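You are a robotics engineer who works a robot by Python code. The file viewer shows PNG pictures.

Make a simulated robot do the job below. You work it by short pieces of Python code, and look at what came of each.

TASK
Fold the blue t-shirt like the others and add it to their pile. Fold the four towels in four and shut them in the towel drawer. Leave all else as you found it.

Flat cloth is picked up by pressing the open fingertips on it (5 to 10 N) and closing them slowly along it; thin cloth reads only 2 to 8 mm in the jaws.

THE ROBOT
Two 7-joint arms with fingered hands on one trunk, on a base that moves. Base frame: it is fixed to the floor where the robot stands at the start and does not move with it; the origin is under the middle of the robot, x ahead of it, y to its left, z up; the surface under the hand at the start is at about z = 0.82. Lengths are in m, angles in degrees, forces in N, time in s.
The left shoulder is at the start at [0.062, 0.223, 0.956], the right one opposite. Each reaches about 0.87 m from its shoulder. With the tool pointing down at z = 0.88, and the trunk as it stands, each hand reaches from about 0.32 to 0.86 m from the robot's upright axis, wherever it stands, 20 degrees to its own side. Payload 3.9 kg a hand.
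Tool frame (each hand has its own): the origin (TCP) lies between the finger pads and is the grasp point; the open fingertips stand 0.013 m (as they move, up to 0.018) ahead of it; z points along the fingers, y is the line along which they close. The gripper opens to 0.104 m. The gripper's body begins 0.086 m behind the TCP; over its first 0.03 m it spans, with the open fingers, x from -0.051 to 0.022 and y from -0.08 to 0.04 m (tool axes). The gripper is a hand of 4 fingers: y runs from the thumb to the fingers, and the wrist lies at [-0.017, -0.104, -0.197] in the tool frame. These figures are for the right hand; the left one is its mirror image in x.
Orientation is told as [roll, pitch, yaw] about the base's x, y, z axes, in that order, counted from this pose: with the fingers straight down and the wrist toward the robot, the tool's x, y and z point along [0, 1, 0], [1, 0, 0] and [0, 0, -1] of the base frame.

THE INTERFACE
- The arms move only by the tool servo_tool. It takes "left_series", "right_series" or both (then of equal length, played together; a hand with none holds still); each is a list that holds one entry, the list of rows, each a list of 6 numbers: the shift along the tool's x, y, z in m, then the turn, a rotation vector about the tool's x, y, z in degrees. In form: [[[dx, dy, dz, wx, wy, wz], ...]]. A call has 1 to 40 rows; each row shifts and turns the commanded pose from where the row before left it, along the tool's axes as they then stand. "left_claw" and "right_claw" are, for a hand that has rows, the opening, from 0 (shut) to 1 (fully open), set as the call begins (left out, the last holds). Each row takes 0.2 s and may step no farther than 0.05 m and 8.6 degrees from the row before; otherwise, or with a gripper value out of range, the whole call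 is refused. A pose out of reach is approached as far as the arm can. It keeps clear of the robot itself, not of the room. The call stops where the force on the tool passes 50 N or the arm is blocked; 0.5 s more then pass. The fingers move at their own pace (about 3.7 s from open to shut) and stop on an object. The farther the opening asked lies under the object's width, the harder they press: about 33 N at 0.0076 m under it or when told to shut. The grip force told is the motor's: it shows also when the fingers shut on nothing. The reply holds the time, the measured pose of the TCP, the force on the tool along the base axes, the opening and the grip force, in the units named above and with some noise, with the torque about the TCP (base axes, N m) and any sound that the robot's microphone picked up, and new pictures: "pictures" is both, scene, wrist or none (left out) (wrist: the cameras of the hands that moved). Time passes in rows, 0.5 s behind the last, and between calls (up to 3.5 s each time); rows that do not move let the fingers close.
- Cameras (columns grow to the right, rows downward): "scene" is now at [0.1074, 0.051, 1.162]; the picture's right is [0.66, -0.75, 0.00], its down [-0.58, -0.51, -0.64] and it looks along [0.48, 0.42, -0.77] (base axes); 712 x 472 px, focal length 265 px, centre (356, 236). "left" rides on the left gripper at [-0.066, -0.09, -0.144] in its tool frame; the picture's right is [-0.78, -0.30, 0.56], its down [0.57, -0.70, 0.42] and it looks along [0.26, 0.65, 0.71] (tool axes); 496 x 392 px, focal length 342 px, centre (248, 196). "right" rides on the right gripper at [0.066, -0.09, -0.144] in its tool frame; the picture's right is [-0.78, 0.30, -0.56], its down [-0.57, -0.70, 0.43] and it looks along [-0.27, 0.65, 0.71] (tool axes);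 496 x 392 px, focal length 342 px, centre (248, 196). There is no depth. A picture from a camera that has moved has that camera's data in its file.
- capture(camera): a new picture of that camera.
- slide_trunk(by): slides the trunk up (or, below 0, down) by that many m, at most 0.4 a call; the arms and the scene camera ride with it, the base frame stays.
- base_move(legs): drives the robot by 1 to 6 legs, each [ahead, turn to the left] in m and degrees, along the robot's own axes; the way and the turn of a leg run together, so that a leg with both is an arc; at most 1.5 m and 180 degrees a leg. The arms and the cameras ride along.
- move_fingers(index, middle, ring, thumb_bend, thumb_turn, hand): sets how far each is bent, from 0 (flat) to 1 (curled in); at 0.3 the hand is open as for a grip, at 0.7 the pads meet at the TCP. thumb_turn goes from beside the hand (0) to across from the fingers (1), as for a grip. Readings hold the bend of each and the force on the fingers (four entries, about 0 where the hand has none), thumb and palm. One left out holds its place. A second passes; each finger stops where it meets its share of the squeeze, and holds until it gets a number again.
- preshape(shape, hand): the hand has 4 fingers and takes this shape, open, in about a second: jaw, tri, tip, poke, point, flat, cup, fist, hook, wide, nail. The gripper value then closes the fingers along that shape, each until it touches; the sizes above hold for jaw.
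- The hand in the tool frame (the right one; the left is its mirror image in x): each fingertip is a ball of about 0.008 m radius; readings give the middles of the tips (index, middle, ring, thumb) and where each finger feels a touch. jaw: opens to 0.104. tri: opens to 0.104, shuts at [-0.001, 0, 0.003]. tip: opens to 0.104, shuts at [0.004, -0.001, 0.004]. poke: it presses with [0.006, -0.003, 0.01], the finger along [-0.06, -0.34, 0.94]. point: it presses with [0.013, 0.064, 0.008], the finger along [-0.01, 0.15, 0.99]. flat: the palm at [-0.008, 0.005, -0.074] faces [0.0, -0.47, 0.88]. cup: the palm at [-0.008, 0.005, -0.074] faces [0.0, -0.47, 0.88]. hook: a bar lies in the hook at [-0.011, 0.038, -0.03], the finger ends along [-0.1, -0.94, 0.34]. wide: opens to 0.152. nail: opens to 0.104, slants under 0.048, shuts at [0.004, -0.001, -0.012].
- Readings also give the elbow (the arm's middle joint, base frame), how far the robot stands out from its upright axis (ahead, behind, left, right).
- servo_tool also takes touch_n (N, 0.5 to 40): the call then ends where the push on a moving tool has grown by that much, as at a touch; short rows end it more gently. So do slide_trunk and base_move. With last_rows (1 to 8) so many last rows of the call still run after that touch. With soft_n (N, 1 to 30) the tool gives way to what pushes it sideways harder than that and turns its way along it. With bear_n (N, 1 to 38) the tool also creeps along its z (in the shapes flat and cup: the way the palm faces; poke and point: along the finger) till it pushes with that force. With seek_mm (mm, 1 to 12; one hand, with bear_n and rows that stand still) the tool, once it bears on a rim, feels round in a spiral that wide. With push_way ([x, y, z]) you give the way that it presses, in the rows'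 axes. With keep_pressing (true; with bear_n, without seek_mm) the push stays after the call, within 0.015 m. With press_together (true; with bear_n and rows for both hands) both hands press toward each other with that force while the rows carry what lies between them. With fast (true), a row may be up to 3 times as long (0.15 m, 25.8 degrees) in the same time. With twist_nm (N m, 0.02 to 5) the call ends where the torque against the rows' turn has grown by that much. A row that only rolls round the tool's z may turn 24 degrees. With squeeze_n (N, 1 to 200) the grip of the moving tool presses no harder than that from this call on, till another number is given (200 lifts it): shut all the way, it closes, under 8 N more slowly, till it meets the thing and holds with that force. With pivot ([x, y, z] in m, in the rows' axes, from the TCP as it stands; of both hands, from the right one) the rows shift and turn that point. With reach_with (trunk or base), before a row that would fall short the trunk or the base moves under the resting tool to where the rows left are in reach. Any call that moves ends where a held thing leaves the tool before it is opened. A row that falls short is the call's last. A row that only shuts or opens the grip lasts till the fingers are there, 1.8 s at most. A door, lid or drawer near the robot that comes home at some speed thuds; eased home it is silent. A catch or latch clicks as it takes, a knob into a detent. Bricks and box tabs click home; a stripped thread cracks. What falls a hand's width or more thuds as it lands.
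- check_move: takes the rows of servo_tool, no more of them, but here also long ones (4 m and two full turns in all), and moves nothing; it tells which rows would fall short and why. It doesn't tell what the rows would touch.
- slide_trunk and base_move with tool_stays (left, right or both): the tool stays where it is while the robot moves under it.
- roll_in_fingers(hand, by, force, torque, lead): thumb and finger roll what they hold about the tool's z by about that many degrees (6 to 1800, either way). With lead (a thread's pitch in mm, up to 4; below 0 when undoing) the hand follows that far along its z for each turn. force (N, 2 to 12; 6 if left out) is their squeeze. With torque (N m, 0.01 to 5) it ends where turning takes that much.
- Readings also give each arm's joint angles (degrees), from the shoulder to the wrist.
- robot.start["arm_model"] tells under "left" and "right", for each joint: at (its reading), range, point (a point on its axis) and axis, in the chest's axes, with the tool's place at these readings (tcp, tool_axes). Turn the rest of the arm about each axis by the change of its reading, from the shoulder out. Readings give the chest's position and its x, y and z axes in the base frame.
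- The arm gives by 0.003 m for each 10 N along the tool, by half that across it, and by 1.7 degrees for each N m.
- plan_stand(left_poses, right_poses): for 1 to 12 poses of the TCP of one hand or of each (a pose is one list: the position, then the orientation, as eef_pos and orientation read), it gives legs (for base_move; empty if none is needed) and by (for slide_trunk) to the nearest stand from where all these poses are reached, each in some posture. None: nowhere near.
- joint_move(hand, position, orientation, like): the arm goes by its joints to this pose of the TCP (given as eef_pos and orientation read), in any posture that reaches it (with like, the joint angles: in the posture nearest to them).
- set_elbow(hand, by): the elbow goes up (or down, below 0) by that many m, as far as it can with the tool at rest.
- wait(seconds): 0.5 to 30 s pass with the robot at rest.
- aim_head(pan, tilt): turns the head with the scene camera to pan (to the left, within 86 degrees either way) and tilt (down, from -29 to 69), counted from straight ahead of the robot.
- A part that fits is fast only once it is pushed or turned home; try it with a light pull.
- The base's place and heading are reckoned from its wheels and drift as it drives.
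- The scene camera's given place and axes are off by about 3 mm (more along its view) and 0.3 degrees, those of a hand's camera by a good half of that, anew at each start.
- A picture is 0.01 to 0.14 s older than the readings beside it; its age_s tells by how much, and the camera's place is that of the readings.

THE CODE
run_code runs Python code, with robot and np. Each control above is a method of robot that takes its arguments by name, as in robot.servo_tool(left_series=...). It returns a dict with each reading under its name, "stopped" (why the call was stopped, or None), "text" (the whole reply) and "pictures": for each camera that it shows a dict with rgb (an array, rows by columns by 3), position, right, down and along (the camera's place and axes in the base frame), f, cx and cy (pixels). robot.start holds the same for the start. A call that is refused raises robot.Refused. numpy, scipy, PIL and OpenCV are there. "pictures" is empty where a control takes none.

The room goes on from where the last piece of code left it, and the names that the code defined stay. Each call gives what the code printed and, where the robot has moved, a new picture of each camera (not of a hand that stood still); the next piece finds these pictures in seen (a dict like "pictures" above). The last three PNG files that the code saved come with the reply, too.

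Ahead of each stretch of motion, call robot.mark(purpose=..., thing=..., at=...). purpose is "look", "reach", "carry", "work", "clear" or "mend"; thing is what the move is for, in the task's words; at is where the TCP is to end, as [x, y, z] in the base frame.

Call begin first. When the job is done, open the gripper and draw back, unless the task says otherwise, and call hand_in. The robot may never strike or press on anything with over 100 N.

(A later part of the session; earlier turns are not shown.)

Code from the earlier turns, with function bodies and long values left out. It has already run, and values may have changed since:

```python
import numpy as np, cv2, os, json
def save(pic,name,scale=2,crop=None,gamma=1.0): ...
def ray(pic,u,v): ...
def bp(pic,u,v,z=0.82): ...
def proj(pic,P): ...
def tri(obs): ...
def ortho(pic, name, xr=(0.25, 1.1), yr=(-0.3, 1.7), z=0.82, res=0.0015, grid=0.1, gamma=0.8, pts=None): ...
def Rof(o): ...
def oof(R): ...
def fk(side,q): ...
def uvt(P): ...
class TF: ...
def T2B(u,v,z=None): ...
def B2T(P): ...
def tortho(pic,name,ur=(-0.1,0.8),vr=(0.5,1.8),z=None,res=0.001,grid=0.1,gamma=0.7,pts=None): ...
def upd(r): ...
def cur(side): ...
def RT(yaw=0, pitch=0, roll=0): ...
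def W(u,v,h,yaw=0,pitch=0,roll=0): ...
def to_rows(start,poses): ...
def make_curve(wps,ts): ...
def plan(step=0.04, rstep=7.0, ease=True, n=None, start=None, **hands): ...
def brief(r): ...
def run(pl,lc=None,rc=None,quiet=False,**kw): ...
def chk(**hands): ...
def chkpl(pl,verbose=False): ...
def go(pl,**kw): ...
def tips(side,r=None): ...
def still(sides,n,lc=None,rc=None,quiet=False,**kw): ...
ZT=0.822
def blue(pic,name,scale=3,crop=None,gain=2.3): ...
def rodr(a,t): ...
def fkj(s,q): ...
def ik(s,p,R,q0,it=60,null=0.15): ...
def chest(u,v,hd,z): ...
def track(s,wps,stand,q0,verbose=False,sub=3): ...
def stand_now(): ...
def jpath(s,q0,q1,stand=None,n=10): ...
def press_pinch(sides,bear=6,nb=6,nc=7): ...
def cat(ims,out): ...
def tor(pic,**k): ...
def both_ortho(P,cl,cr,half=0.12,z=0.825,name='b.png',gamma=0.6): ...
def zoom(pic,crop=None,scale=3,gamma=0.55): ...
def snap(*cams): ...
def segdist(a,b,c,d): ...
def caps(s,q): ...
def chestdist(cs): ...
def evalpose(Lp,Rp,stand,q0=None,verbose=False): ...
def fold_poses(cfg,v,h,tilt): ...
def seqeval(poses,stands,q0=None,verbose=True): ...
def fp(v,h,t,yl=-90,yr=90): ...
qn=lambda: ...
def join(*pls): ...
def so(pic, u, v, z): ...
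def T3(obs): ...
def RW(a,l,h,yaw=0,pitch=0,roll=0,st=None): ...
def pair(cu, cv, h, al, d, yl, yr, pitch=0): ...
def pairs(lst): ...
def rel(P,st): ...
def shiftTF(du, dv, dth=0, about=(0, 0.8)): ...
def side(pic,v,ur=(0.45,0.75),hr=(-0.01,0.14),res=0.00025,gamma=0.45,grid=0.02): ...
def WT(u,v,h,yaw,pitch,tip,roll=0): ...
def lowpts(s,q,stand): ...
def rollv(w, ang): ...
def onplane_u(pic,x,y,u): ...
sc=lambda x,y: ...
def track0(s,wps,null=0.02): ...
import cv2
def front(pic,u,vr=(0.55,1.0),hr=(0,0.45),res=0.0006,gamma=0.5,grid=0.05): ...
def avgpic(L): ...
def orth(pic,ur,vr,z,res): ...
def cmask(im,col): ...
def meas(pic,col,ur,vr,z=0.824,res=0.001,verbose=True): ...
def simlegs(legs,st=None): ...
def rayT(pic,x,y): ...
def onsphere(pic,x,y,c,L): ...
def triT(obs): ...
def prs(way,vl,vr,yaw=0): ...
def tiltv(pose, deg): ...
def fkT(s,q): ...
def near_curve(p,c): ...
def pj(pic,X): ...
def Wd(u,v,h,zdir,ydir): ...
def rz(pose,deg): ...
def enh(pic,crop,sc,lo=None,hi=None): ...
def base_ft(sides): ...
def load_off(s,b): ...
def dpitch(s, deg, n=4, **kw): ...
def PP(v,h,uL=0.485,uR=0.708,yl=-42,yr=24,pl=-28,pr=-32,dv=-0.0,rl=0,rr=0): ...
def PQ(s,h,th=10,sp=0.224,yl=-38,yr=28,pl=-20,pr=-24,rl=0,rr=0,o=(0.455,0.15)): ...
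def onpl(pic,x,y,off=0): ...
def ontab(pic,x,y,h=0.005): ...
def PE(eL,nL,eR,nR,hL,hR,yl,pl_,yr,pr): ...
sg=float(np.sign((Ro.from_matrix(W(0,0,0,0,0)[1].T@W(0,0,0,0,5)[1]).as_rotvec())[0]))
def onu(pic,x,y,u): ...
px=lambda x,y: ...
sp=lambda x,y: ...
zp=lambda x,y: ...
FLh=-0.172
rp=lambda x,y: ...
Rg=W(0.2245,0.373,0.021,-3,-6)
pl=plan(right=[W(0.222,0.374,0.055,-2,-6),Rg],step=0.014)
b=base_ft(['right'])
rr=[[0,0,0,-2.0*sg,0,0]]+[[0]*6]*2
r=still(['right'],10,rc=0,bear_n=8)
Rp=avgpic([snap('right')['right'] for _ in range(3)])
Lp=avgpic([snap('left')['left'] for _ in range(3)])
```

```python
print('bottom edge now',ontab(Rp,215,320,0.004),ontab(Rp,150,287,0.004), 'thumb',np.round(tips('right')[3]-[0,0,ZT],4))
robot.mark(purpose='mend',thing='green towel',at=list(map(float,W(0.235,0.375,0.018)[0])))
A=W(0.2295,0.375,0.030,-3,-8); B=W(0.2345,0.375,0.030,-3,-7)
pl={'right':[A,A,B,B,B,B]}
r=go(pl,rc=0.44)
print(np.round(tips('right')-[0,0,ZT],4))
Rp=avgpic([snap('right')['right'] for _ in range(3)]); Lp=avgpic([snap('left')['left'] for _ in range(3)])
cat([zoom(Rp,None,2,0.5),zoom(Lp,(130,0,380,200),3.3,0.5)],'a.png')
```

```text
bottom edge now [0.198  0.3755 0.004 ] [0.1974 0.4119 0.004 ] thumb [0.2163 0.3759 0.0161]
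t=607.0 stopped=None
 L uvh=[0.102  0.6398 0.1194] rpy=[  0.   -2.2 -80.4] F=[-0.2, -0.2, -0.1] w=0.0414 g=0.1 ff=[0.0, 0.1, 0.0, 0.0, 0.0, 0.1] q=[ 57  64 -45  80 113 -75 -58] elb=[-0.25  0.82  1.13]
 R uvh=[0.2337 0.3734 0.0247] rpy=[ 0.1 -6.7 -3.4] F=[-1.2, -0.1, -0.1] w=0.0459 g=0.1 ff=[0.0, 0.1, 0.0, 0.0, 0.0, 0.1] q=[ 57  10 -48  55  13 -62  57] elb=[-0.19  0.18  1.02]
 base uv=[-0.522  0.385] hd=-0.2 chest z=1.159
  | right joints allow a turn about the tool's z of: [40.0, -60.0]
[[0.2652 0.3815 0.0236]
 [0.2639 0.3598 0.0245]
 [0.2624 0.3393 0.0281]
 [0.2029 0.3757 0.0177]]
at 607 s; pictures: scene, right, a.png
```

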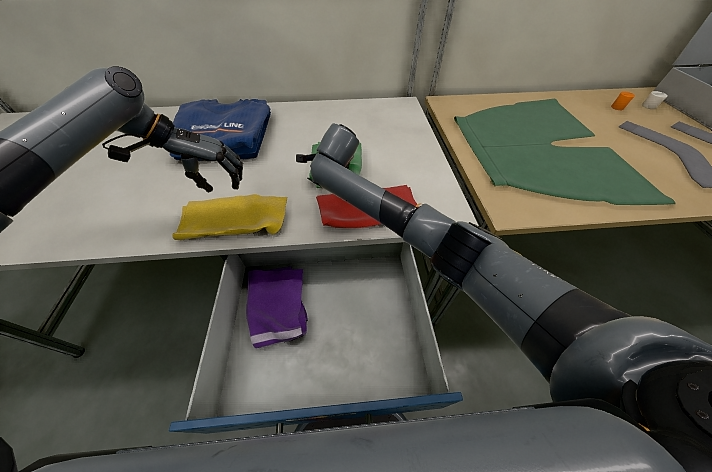

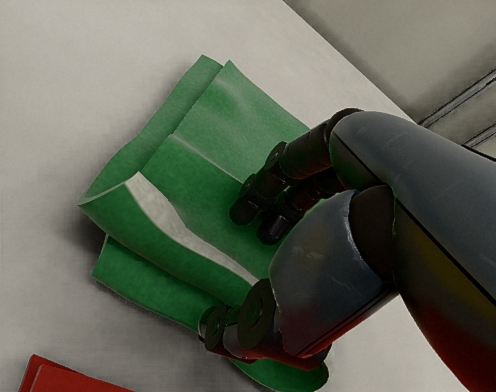

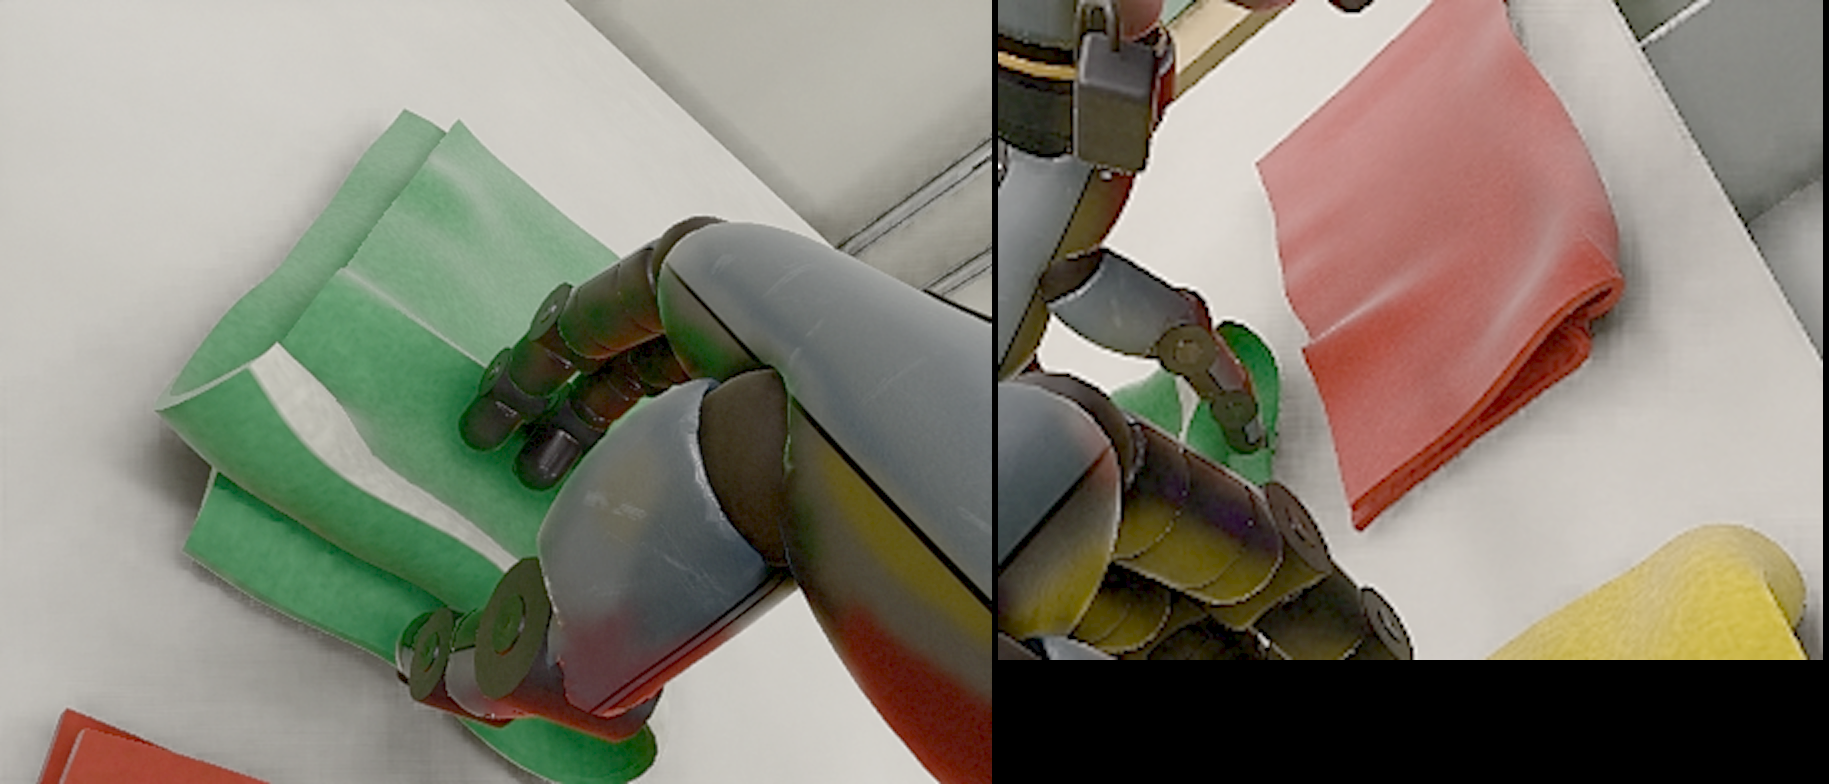

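```python
b=base_ft(['right'])
A=W(0.2385,0.374,0.022,-3,-5.5)
r=go({'right':[A]},quiet=True)
r=still(['right'],5,bear_n=9)
print(load_off('right',b)); print(np.round(tips('right')-[0,0,ZT],4))
Rp=avgpic([snap('right')['right'] for _ in range(3)])
cat([zoom(Rp,(60,100,340,392),3,0.5)],'a.png')
```

```text
t=609.1 stopped=None
 L uvh=[0.1008 0.6396 0.1201] rpy=[  0.   -2.2 -80.4] F=[-0.3, -0.2, -0.2] w=0.0414 g=0.1 ff=[0.0, 0.1, 0.1, 0.0, 0.0, 0.0] q=[ 57  64 -45  80 113 -75 -58] elb=[-0.25  0.82  1.13]
 R uvh=[0.239  0.3747 0.0176] rpy=[ 0.1 -6.  -3. ] F=[-2.2, -1.1, 6.6] w=0.0462 g=0.0 ff=[0.1, 0.0, 0.1, 0.0, 0.0, 0.0] q=[ 58   9 -48  51  14 -59  56] elb=[-0.19  0.19  1.02]
 base uv=[-0.522  0.385] hd=-0.2 chest z=1.159
  | right joints allow a turn about the tool's z of: [30.0, -60.0]
(0.0533, -0.0071, array([-0.8, -0.4, -4.6]))
[[0.2713 0.3828 0.0172]
 [0.2699 0.3616 0.0163]
 [0.2681 0.3408 0.0207]
 [0.2081 0.3768 0.011 ]]
at 609 s; pictures: scene, right, a.png
```

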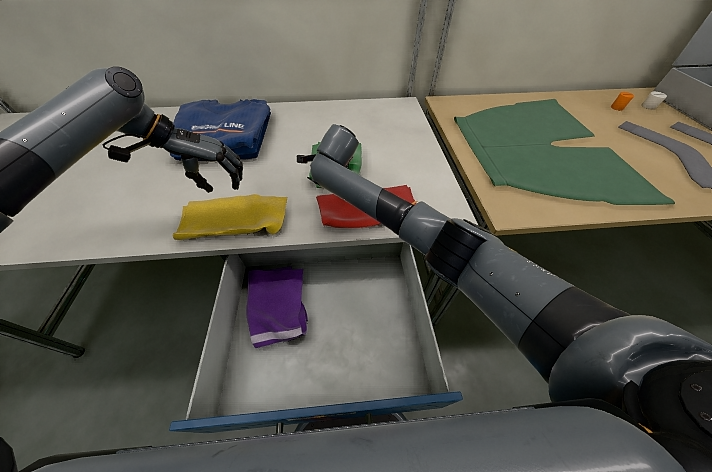

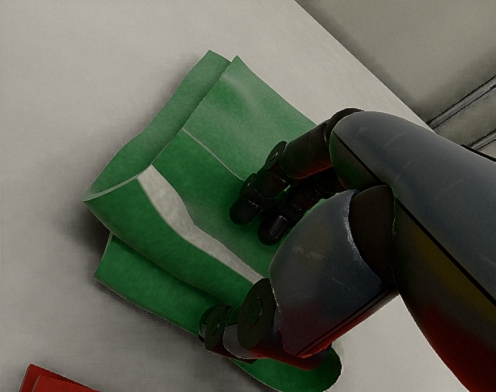

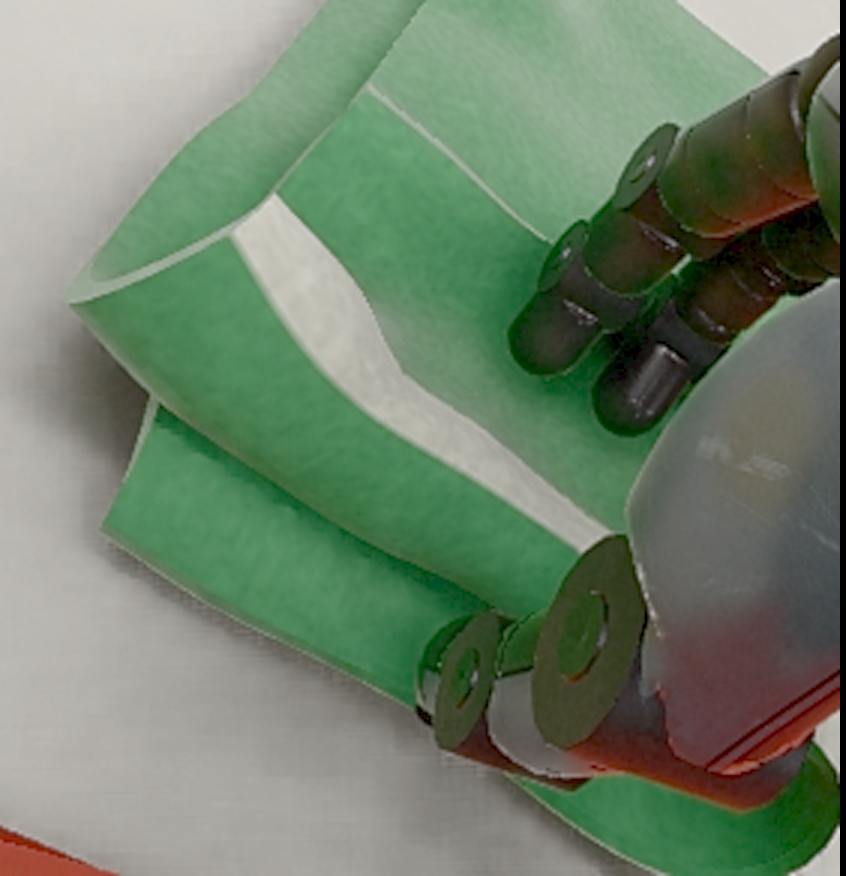

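```python
r=dpitch('right',-3.5,4,bear_n=9)
print(r['right_ft_force'],load_off('right',b),np.round(np.array(r['right_orientation'])-[0,0,np.degrees(TF.th)],1)); print(np.round(tips('right')-[0,0,ZT],4))
```

```text
[-3.1, -0.4, 8.4] (-0.0067, 0.0015, array([-0.2, -0.3, -8.4])) [-0.1 -9.2 -2.9]
[[0.2705 0.3838 0.016 ]
 [0.2699 0.3622 0.0173]
 [0.2678 0.3415 0.0217]
 [0.2085 0.3773 0.0085]]
at 610 s; pictures: scene, right
```

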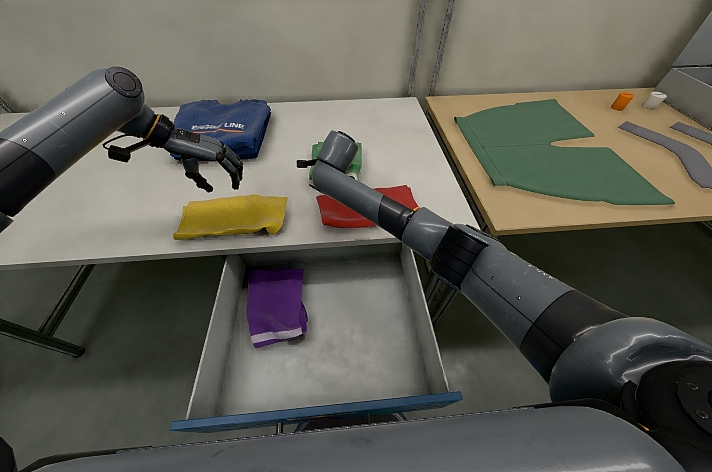

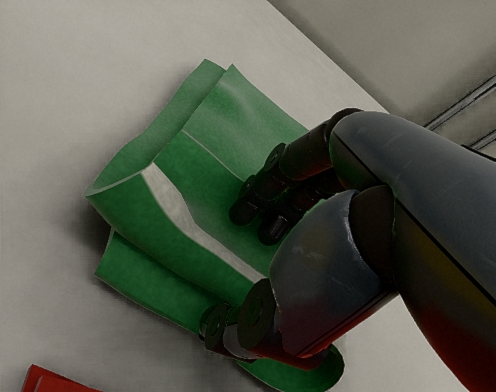

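```python
rr=[[0,0,0,-d*sg,0,0] for d in (1.3,1.4,1.7,2.1,2.6,2.8,1.0,0,0,0,0,0)]
r=upd(robot.servo_tool(right_series=[rr],right_claw=0,bear_n=9)); brief(r)
print(r['right_fingertips']); print(np.round(tips('right')-[0,0,ZT],4))
Rp=avgpic([snap('right')['right'] for _ in range(3)]); Lp=avgpic([snap('left')['left'] for _ in range(3)])
cat([zoom(Rp,(40,90,340,392),3,0.5),zoom(Lp,(130,40,290,200),5,0.5)],'a.png')
```

```text
t=613.3 stopped=None
 L uvh=[0.1008 0.6399 0.1202] rpy=[  0.1  -2.2 -80.4] F=[-0.6, -0.4, 0.1] w=0.0414 g=0.0 ff=[0.0, 0.0, 0.0, 0.1, 0.0, 0.0] q=[ 57  64 -45  80 113 -75 -58] elb=[-0.25  0.82  1.13]
 R uvh=[0.2389 0.3765 0.0176] rpy=[  0.1 -22.3  -2.6] F=[-1.0, -0.1, 8.9] w=0.0006 g=32.6 ff=[0.1, 0.0, 0.0, 0.1, 0.0, 0.1] q=[ 50  12 -52  59  -9 -52  72] elb=[-0.21  0.16  0.99]
 base uv=[-0.522  0.385] hd=-0.2 chest z=1.159
  | right joints allow a turn about the tool's z of: [50.0, -60.0]
[[0.007, 0.0082, 0.0048], [-0.011, 0.0085, 0.0059], [-0.0298, 0.0042, 0.0013], [-0.0006, -0.0152, 0.0035]]
[[0.2487 0.3831 0.0163]
 [0.2486 0.3651 0.0153]
 [0.242  0.3465 0.0179]
 [0.2262 0.3765 0.0086]]
at 613 s; pictures: scene, right, a.png
```

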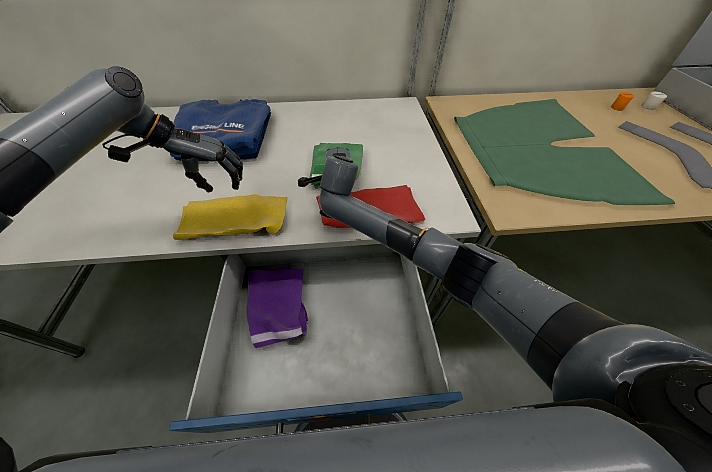

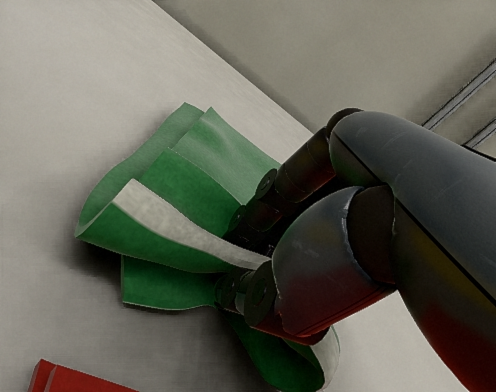

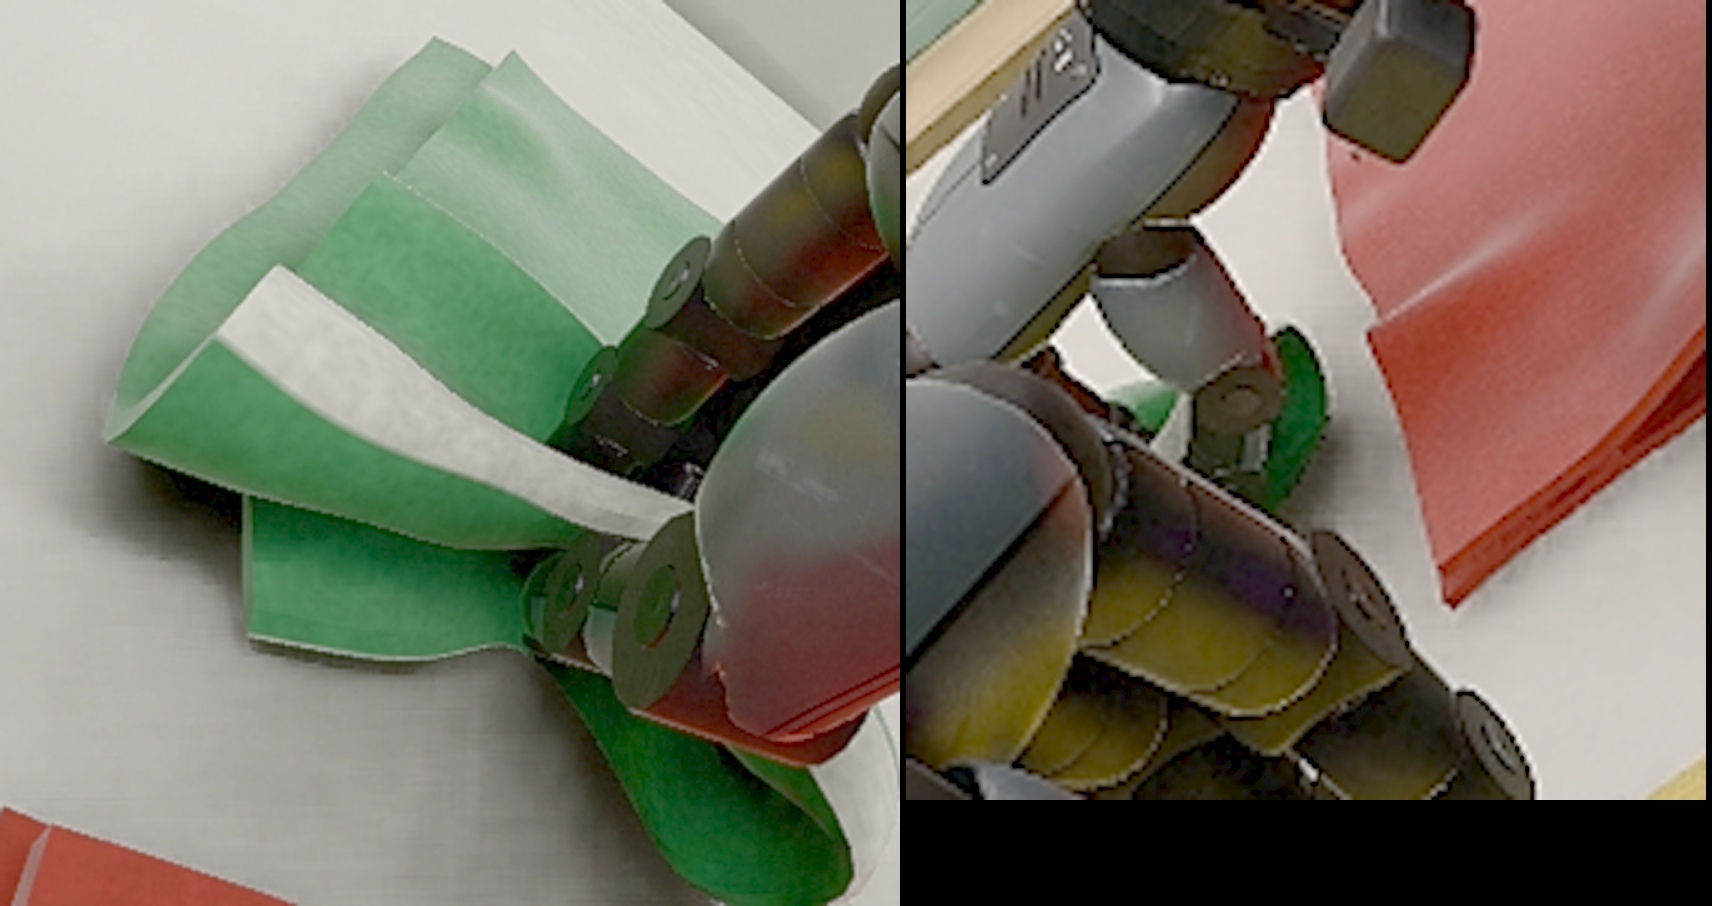

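```python
robot.mark(purpose='carry',thing='green towel',at=list(map(float,W(-0.18,0.33,FLh+0.03)[0])))
pl=plan(right=[W(0.245,0.376,0.085,-2,-24)],step=0.014)
r=go(pl)
print(r['right_fingertips'])
Rp=avgpic([snap('right')['right'] for _ in range(3)]); Lp=avgpic([snap('left')['left'] for _ in range(3)]); S=avgpic([snap('scene')['scene'] for _ in range(3)])
cat([zoom(Rp,None,2,0.5),zoom(Lp,(100,20,290,200),4.3,0.5)],'a.png')
```

```text
t=615.1 stopped=None
 L uvh=[0.1023 0.6398 0.1194] rpy=[  0.   -2.2 -80.4] F=[-0.4, -0.1, -0.5] w=0.0414 g=0.1 ff=[0.0, 0.0, 0.0, 0.0, 0.0, 0.0] q=[ 57  64 -45  80 113 -75 -58] elb=[-0.25  0.82  1.13]
 R uvh=[0.2462 0.3745 0.0788] rpy=[  0.  -23.3  -2.7] F=[-1.0, -0.2, -0.5] w=0.0000 g=32.8 ff=[0.0, 0.0, 0.0, 0.0, 0.1, 0.0] q=[ 52  14 -48  66  -5 -58  66] elb=[-0.2   0.15  1.  ]
 base uv=[-0.522  0.385] hd=-0.2 chest z=1.159
  | right joints allow a turn about the tool's z of: [60.0, -90.0]
[[0.007, 0.0082, 0.0048], [-0.0111, 0.0075, 0.0054], [-0.0303, 0.0012, 0.0006], [-0.0006, -0.0152, 0.0035]]
at 615 s; pictures: scene, right, a.png
```

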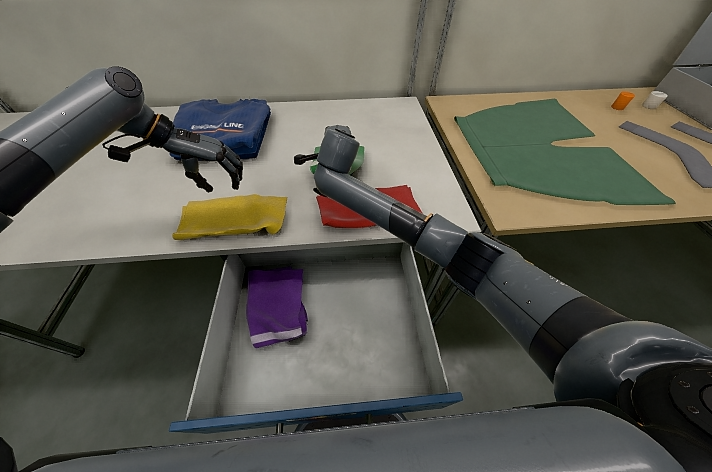

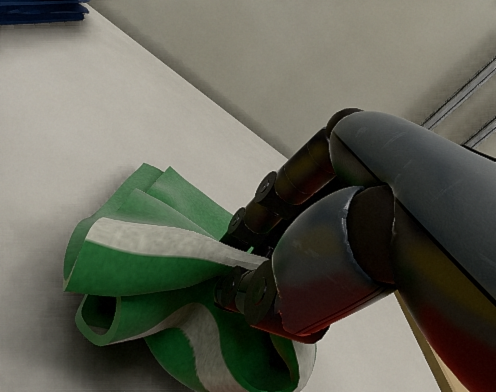

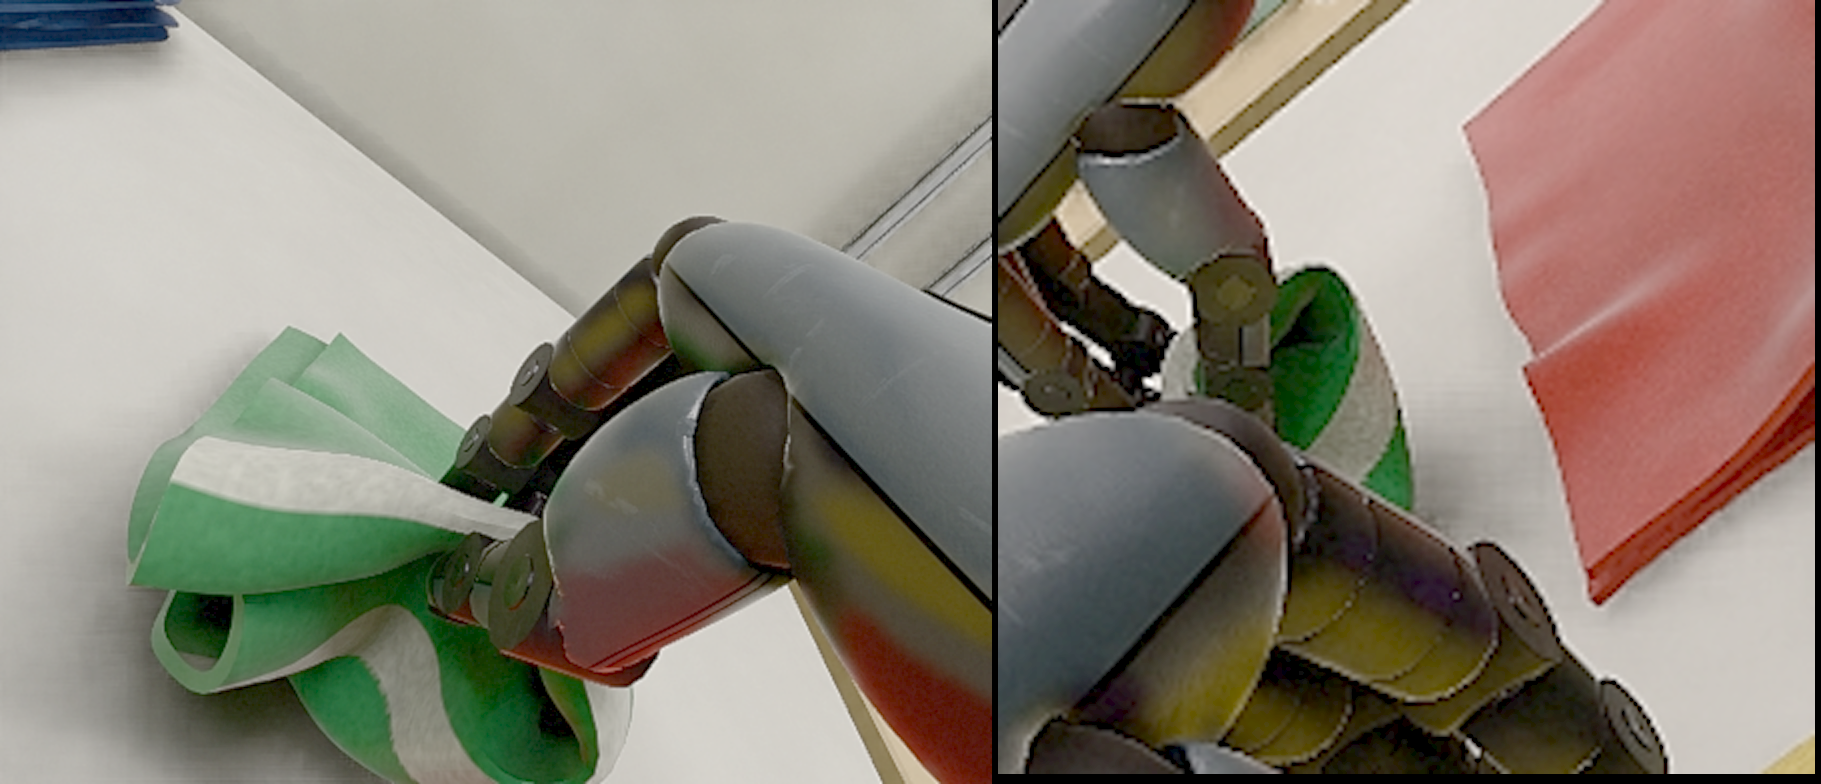

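```python
Rs=[W(0.25,0.376,0.15,-2,-22),W(0.225,0.372,0.205,-2,-18),W(0.08,0.345,0.22,0,-8),W(-0.05,0.322,0.185,0,-2),W(-0.07,0.32,0.09,0,-8),W(-0.066,0.32,FLh+0.195,0,-20)]
st=tuple(np.round(stand_now(),3))
tail=[W(-0.075,0.32,FLh+0.155,0,-28),W(-0.11,0.32,FLh+0.122,0,-27),W(-0.16,0.32,FLh+0.08,0,-18),W(-0.21,0.32,FLh+0.036,0,-7)]
seqeval([(cur('left'),w) for w in Rs+tail],[st]*10,q0=qn())
pl=plan(right=Rs,step=0.032,rstep=5)
pt=plan(right=tail,step=0.02,rstep=5,start={'right':Rs[-1]})
print(len(pl['right']),chkpl(join(pl,pt)))
```

```text
(np.float64(-0.523), np.float64(0.384), np.float64(-0.153), np.float64(1.159)) err 0.000 mg 39 chest 0.050 arms 0.143 {'left': [56, 64, -44, 80, 112, -76, -58], 'right': [58, 16, -45, 70, 3, -65, 60]}
(np.float64(-0.523), np.float64(0.384), np.float64(-0.153), np.float64(1.159)) err 0.000 mg 39 chest 0.055 arms 0.169 {'left': [55, 63, -43, 80, 112, -76, -58], 'right': [61, 18, -42, 78, 10, -76, 55]}
(np.float64(-0.523), np.float64(0.384), np.float64(-0.153), np.float64(1.159)) err 0.000 mg 23 chest 0.088 arms 0.234 {'left': [55, 63, -42, 80, 111, -76, -58], 'right': [64, 45, -54, 116, 37, -92, 73]}
(np.float64(-0.523), np.float64(0.384), np.float64(-0.153), np.float64(1.159)) err 0.000 mg 2 chest 0.103 arms 0.286 {'left': [54, 63, -41, 81, 110, -77, -58], 'right': [71, 65, -67, 142, 49, -90, 93]}
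(np.float64(-0.523), np.float64(0.384), np.float64(-0.153), np.float64(1.159)) err 0.000 mg 1 chest 0.103 arms 0.283 {'left': [54, 62, -40, 81, 110, -77, -57], 'right': [57, 61, -81, 143, 18, -88, 98]}
(np.float64(-0.523), np.float64(0.384), np.float64(-0.153), np.float64(1.159)) err 0.000 mg 13 chest 0.084 arms 0.303 {'left': [53, 62, -40, 81, 109, -78, -57], 'right': [22, 47, -69, 131, -22, -82, 84]}
(np.float64(-0.523), np.float64(0.384), np.float64(-0.153), np.float64(1.159)) err 0.000 mg 22 chest 0.052 arms 0.322 {'left': [53, 62, -39, 81, 109, -78, -57], 'right': [5, 40, -64, 122, -44, -70, 84]}
(np.float64(-0.523), np.float64(0.384), np.float64(-0.153), np.float64(1.159)) err 0.000 mg 25 chest 0.024 arms 0.327 {'left': [53, 61, -38, 81, 109, -78, -57], 'right': [-1, 40, -66, 119, -51, -67, 88]}
(np.float64(-0.523), np.float64(0.384), np.float64(-0.153), np.float64(1.159)) err 0.000 mg 24 chest 0.001 arms 0.329 {'left': [53, 61, -38, 81, 108, -78, -57], 'right': [-7, 39, -67, 120, -48, -67, 85]}
(np.float64(-0.523), np.float64(0.384), np.float64(-0.153), np.float64(1.159)) err 0.000 mg 25 chest -0.016 arms 0.334 {'left': [52, 61, -38, 81, 108, -79, -57], 'right': [-12, 38, -68, 119, -41, -68, 82]}
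21 True
at 615 s; pictures: scene
```

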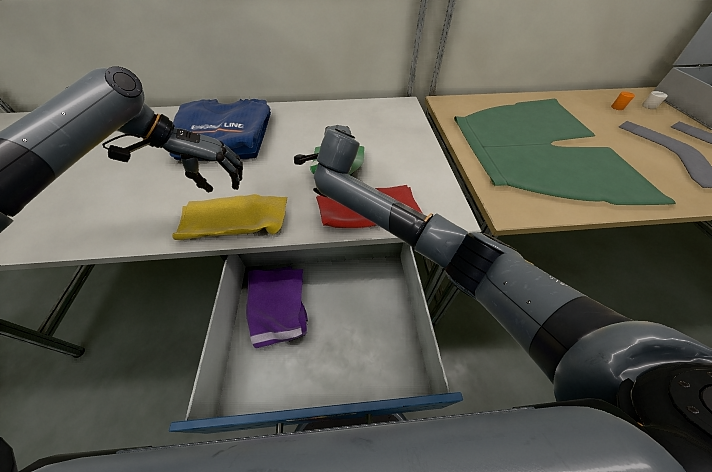

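```python
Rs=[W(0.25,0.376,0.15,-2,-22),W(0.222,0.372,0.205,-2,-17),W(0.09,0.36,0.22,0,-6),W(-0.04,0.355,0.195,0,3)]
pl=plan(right=Rs,step=0.03,rstep=5)
r=go(pl)
Rp=avgpic([snap('right')['right'] for _ in range(2)]); Lp=avgpic([snap('left')['left'] for _ in range(2)]); S=avgpic([snap('scene')['scene'] for _ in range(2)])
cat([zoom(Rp,None,1.9,0.5),zoom(Lp,None,1.9,0.5)],'a.png')
```

```text
t=618.9 stopped=None
 L uvh=[0.1022 0.6396 0.1191] rpy=[ -0.1  -2.2 -80.4] F=[0.0, -0.2, 0.1] w=0.0414 g=0.1 ff=[0.0, 0.0, 0.1, 0.1, 0.0, 0.1] q=[ 57  64 -45  80 113 -75 -58] elb=[-0.25  0.82  1.13]
 R uvh=[-0.0405  0.353   0.1935] rpy=[-0.1  2.7 -0.1] F=[-1.1, -0.1, -0.9] w=0.0000 g=32.8 ff=[0.1, 0.1, 0.0, 0.0, 0.0, 0.1] q=[  49   32  -43  131   34 -115   72] elb=[-0.21  0.06  1.02]
 base uv=[-0.522  0.385] hd=-0.2 chest z=1.159
  | right joints allow a turn about the tool's z of: [120.0, -250.0]
at 619 s; pictures: scene, right, a.png
```

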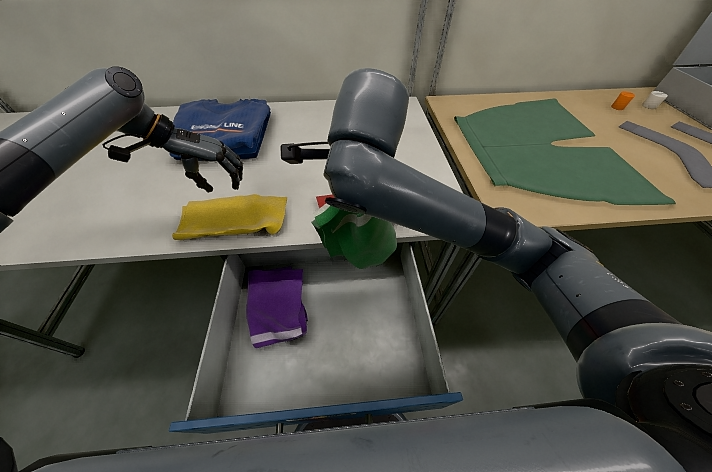

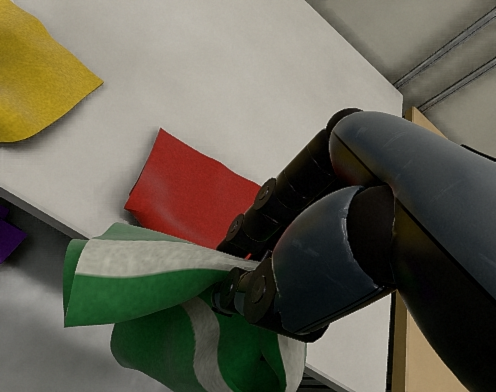

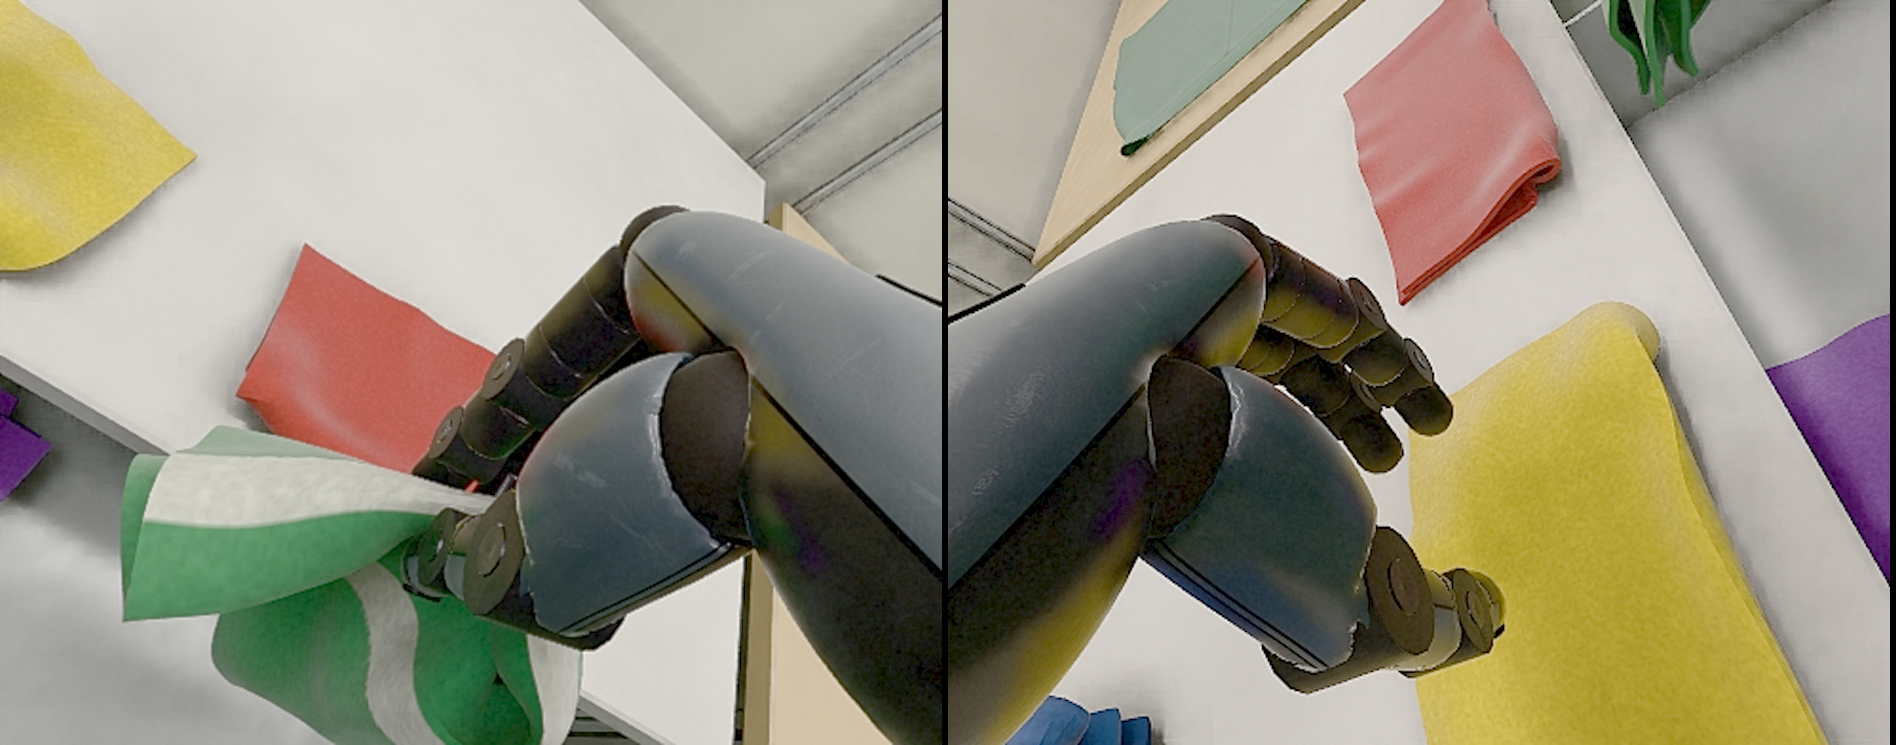

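```python
Lp=avgpic([snap('left')['left'] for _ in range(3)]); S=avgpic([snap('scene')['scene'] for _ in range(4)])
cat([zoom(S,(300,185,410,285),8,0.45),zoom(Lp,(335,0,425,70),11,0.42)],'a.png')
c=B2T(cur('right')[0])-[0,0,ZT]
for q in [(375,55),(365,49),(391,38)]:
    p,d=rayT(Lp,*q); 
    print(q,[(p+d*(v-p[1])/d[1]).round(3) for v in (0.44,0.41,0.38)])
for q in [(364,268),(330,255),(396,245)]:
    print(q,onsphere(S,q[0]+3,q[1]+3,c,0.17))
```

```text
(375, 55) [array([-0.015,  0.44 ,  0.034]), array([-0.019,  0.41 ,  0.01 ]), array([-0.022,  0.38 , -0.014])]
(365, 49) [array([-0.009,  0.44 ,  0.046]), array([-0.012,  0.41 ,  0.023]), array([-0.016,  0.38 ,  0.001])]
(391, 38) [array([-0.032,  0.44 ,  0.041]), array([-0.038,  0.41 ,  0.017]), array([-0.043,  0.38 , -0.006])]
(364, 268) [array([-0.209,  0.345,  0.216]), array([-0.106,  0.328,  0.039])]
(330, 255) [array([-0.199,  0.391,  0.241]), array([-0.061,  0.401,  0.032])]
(396, 245) [array([-0.194,  0.3  ,  0.245]), array([-0.065,  0.252,  0.059])]
at 623 s; pictures: a.png
```

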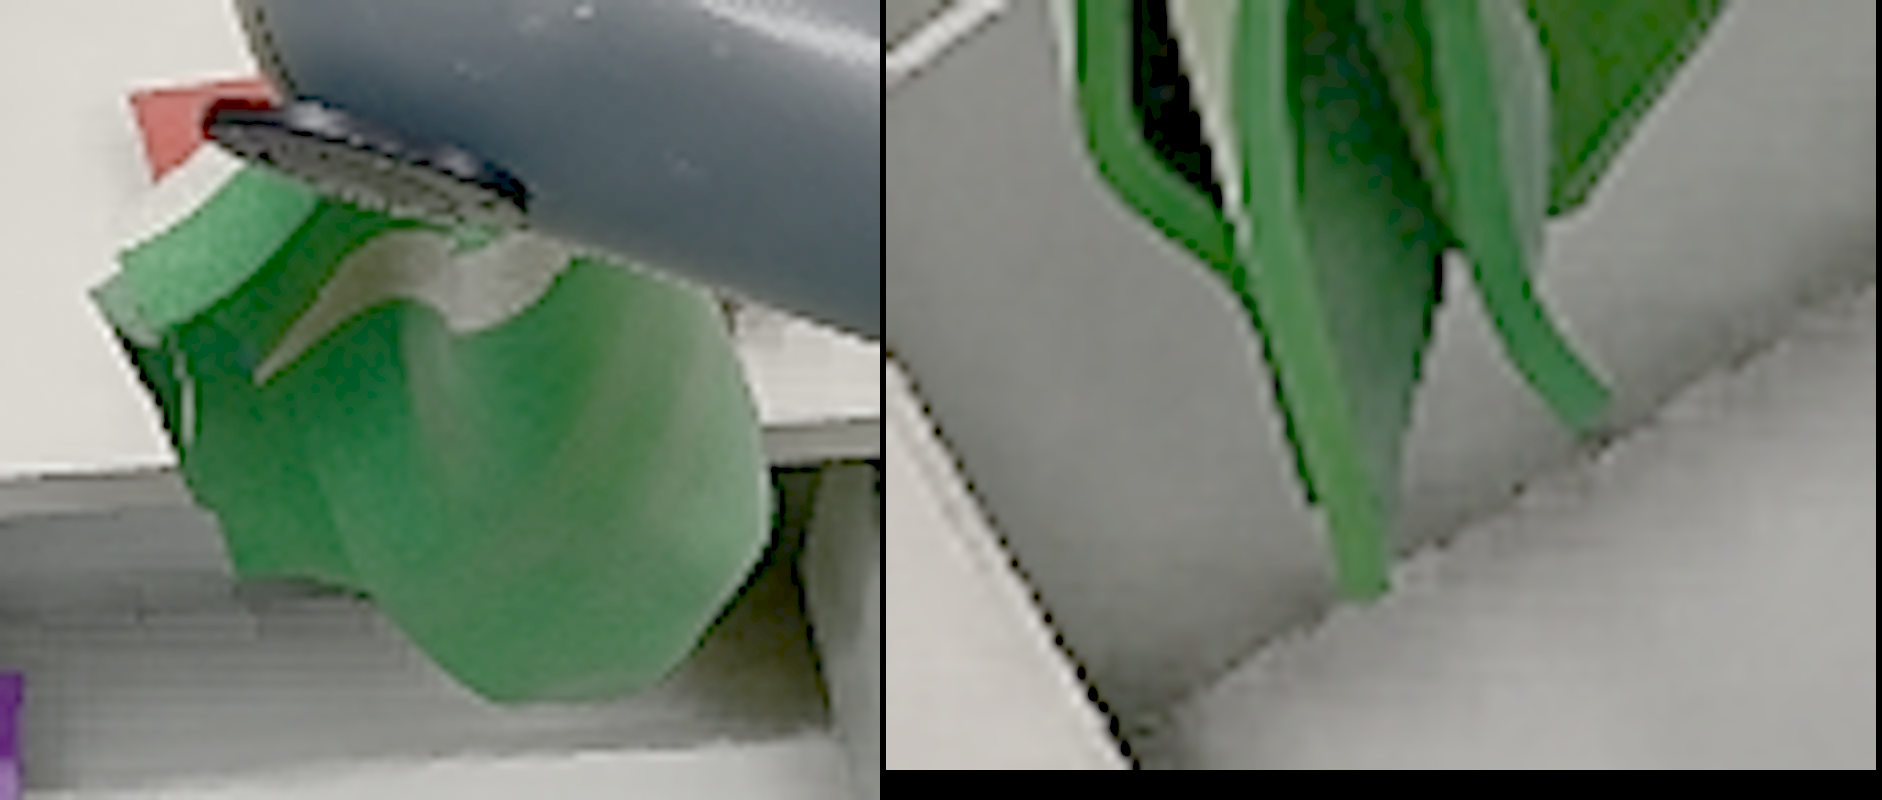

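```python
S=avgpic([snap('scene')['scene'] for _ in range(12)]); Lp=avgpic([snap('left')['left'] for _ in range(8)]); Rp=avgpic([snap('right')['right'] for _ in range(8)])
def genh(pic,crop,scale,lo=2,hi=98):
    x0,y0,x1,y1=crop; im=np.asarray(pic['rgb']).astype(float)[y0:y1,x0:x1]
    m=(im[...,1]>im[...,0]*1.15)&(im[...,1]>im[...,2]*1.1); g=im[...,1]
    a_,b_=np.percentile(g[m],[lo,hi]); g=np.clip((g-a_)/(b_-a_),0,1)*255
    g=cv2.resize(g.astype(np.float32),None,fx=scale,fy=scale,interpolation=cv2.INTER_CUBIC).clip(0,255).astype(np.uint8)
    return np.dstack([g]*3)
cat([genh(S,(305,200,405,280),10),zoom(Lp,(335,0,425,70),10,0.42)],'a.png')
cat([zoom(Rp,(40,200,330,392),5,0.45)],'b.png')
print(triT([(S,361+3,272.5+3),(Lp,395.4,19.5)]),triT([(S,329.4+3,257+3),(Lp,391,38)]),triT([(S,326.5+3,248+3),(Lp,378,54)]))
```

```text
(array([-0.07  ,  0.3262, -0.0333]), [0.0062, 0.0062]) (array([-0.0439,  0.4012,  0.0058]), [0.0055, 0.0055]) (array([-0.0226,  0.4094,  0.0074]), [0.0012, 0.0012])
at 624 s; pictures: a.png, b.png
```

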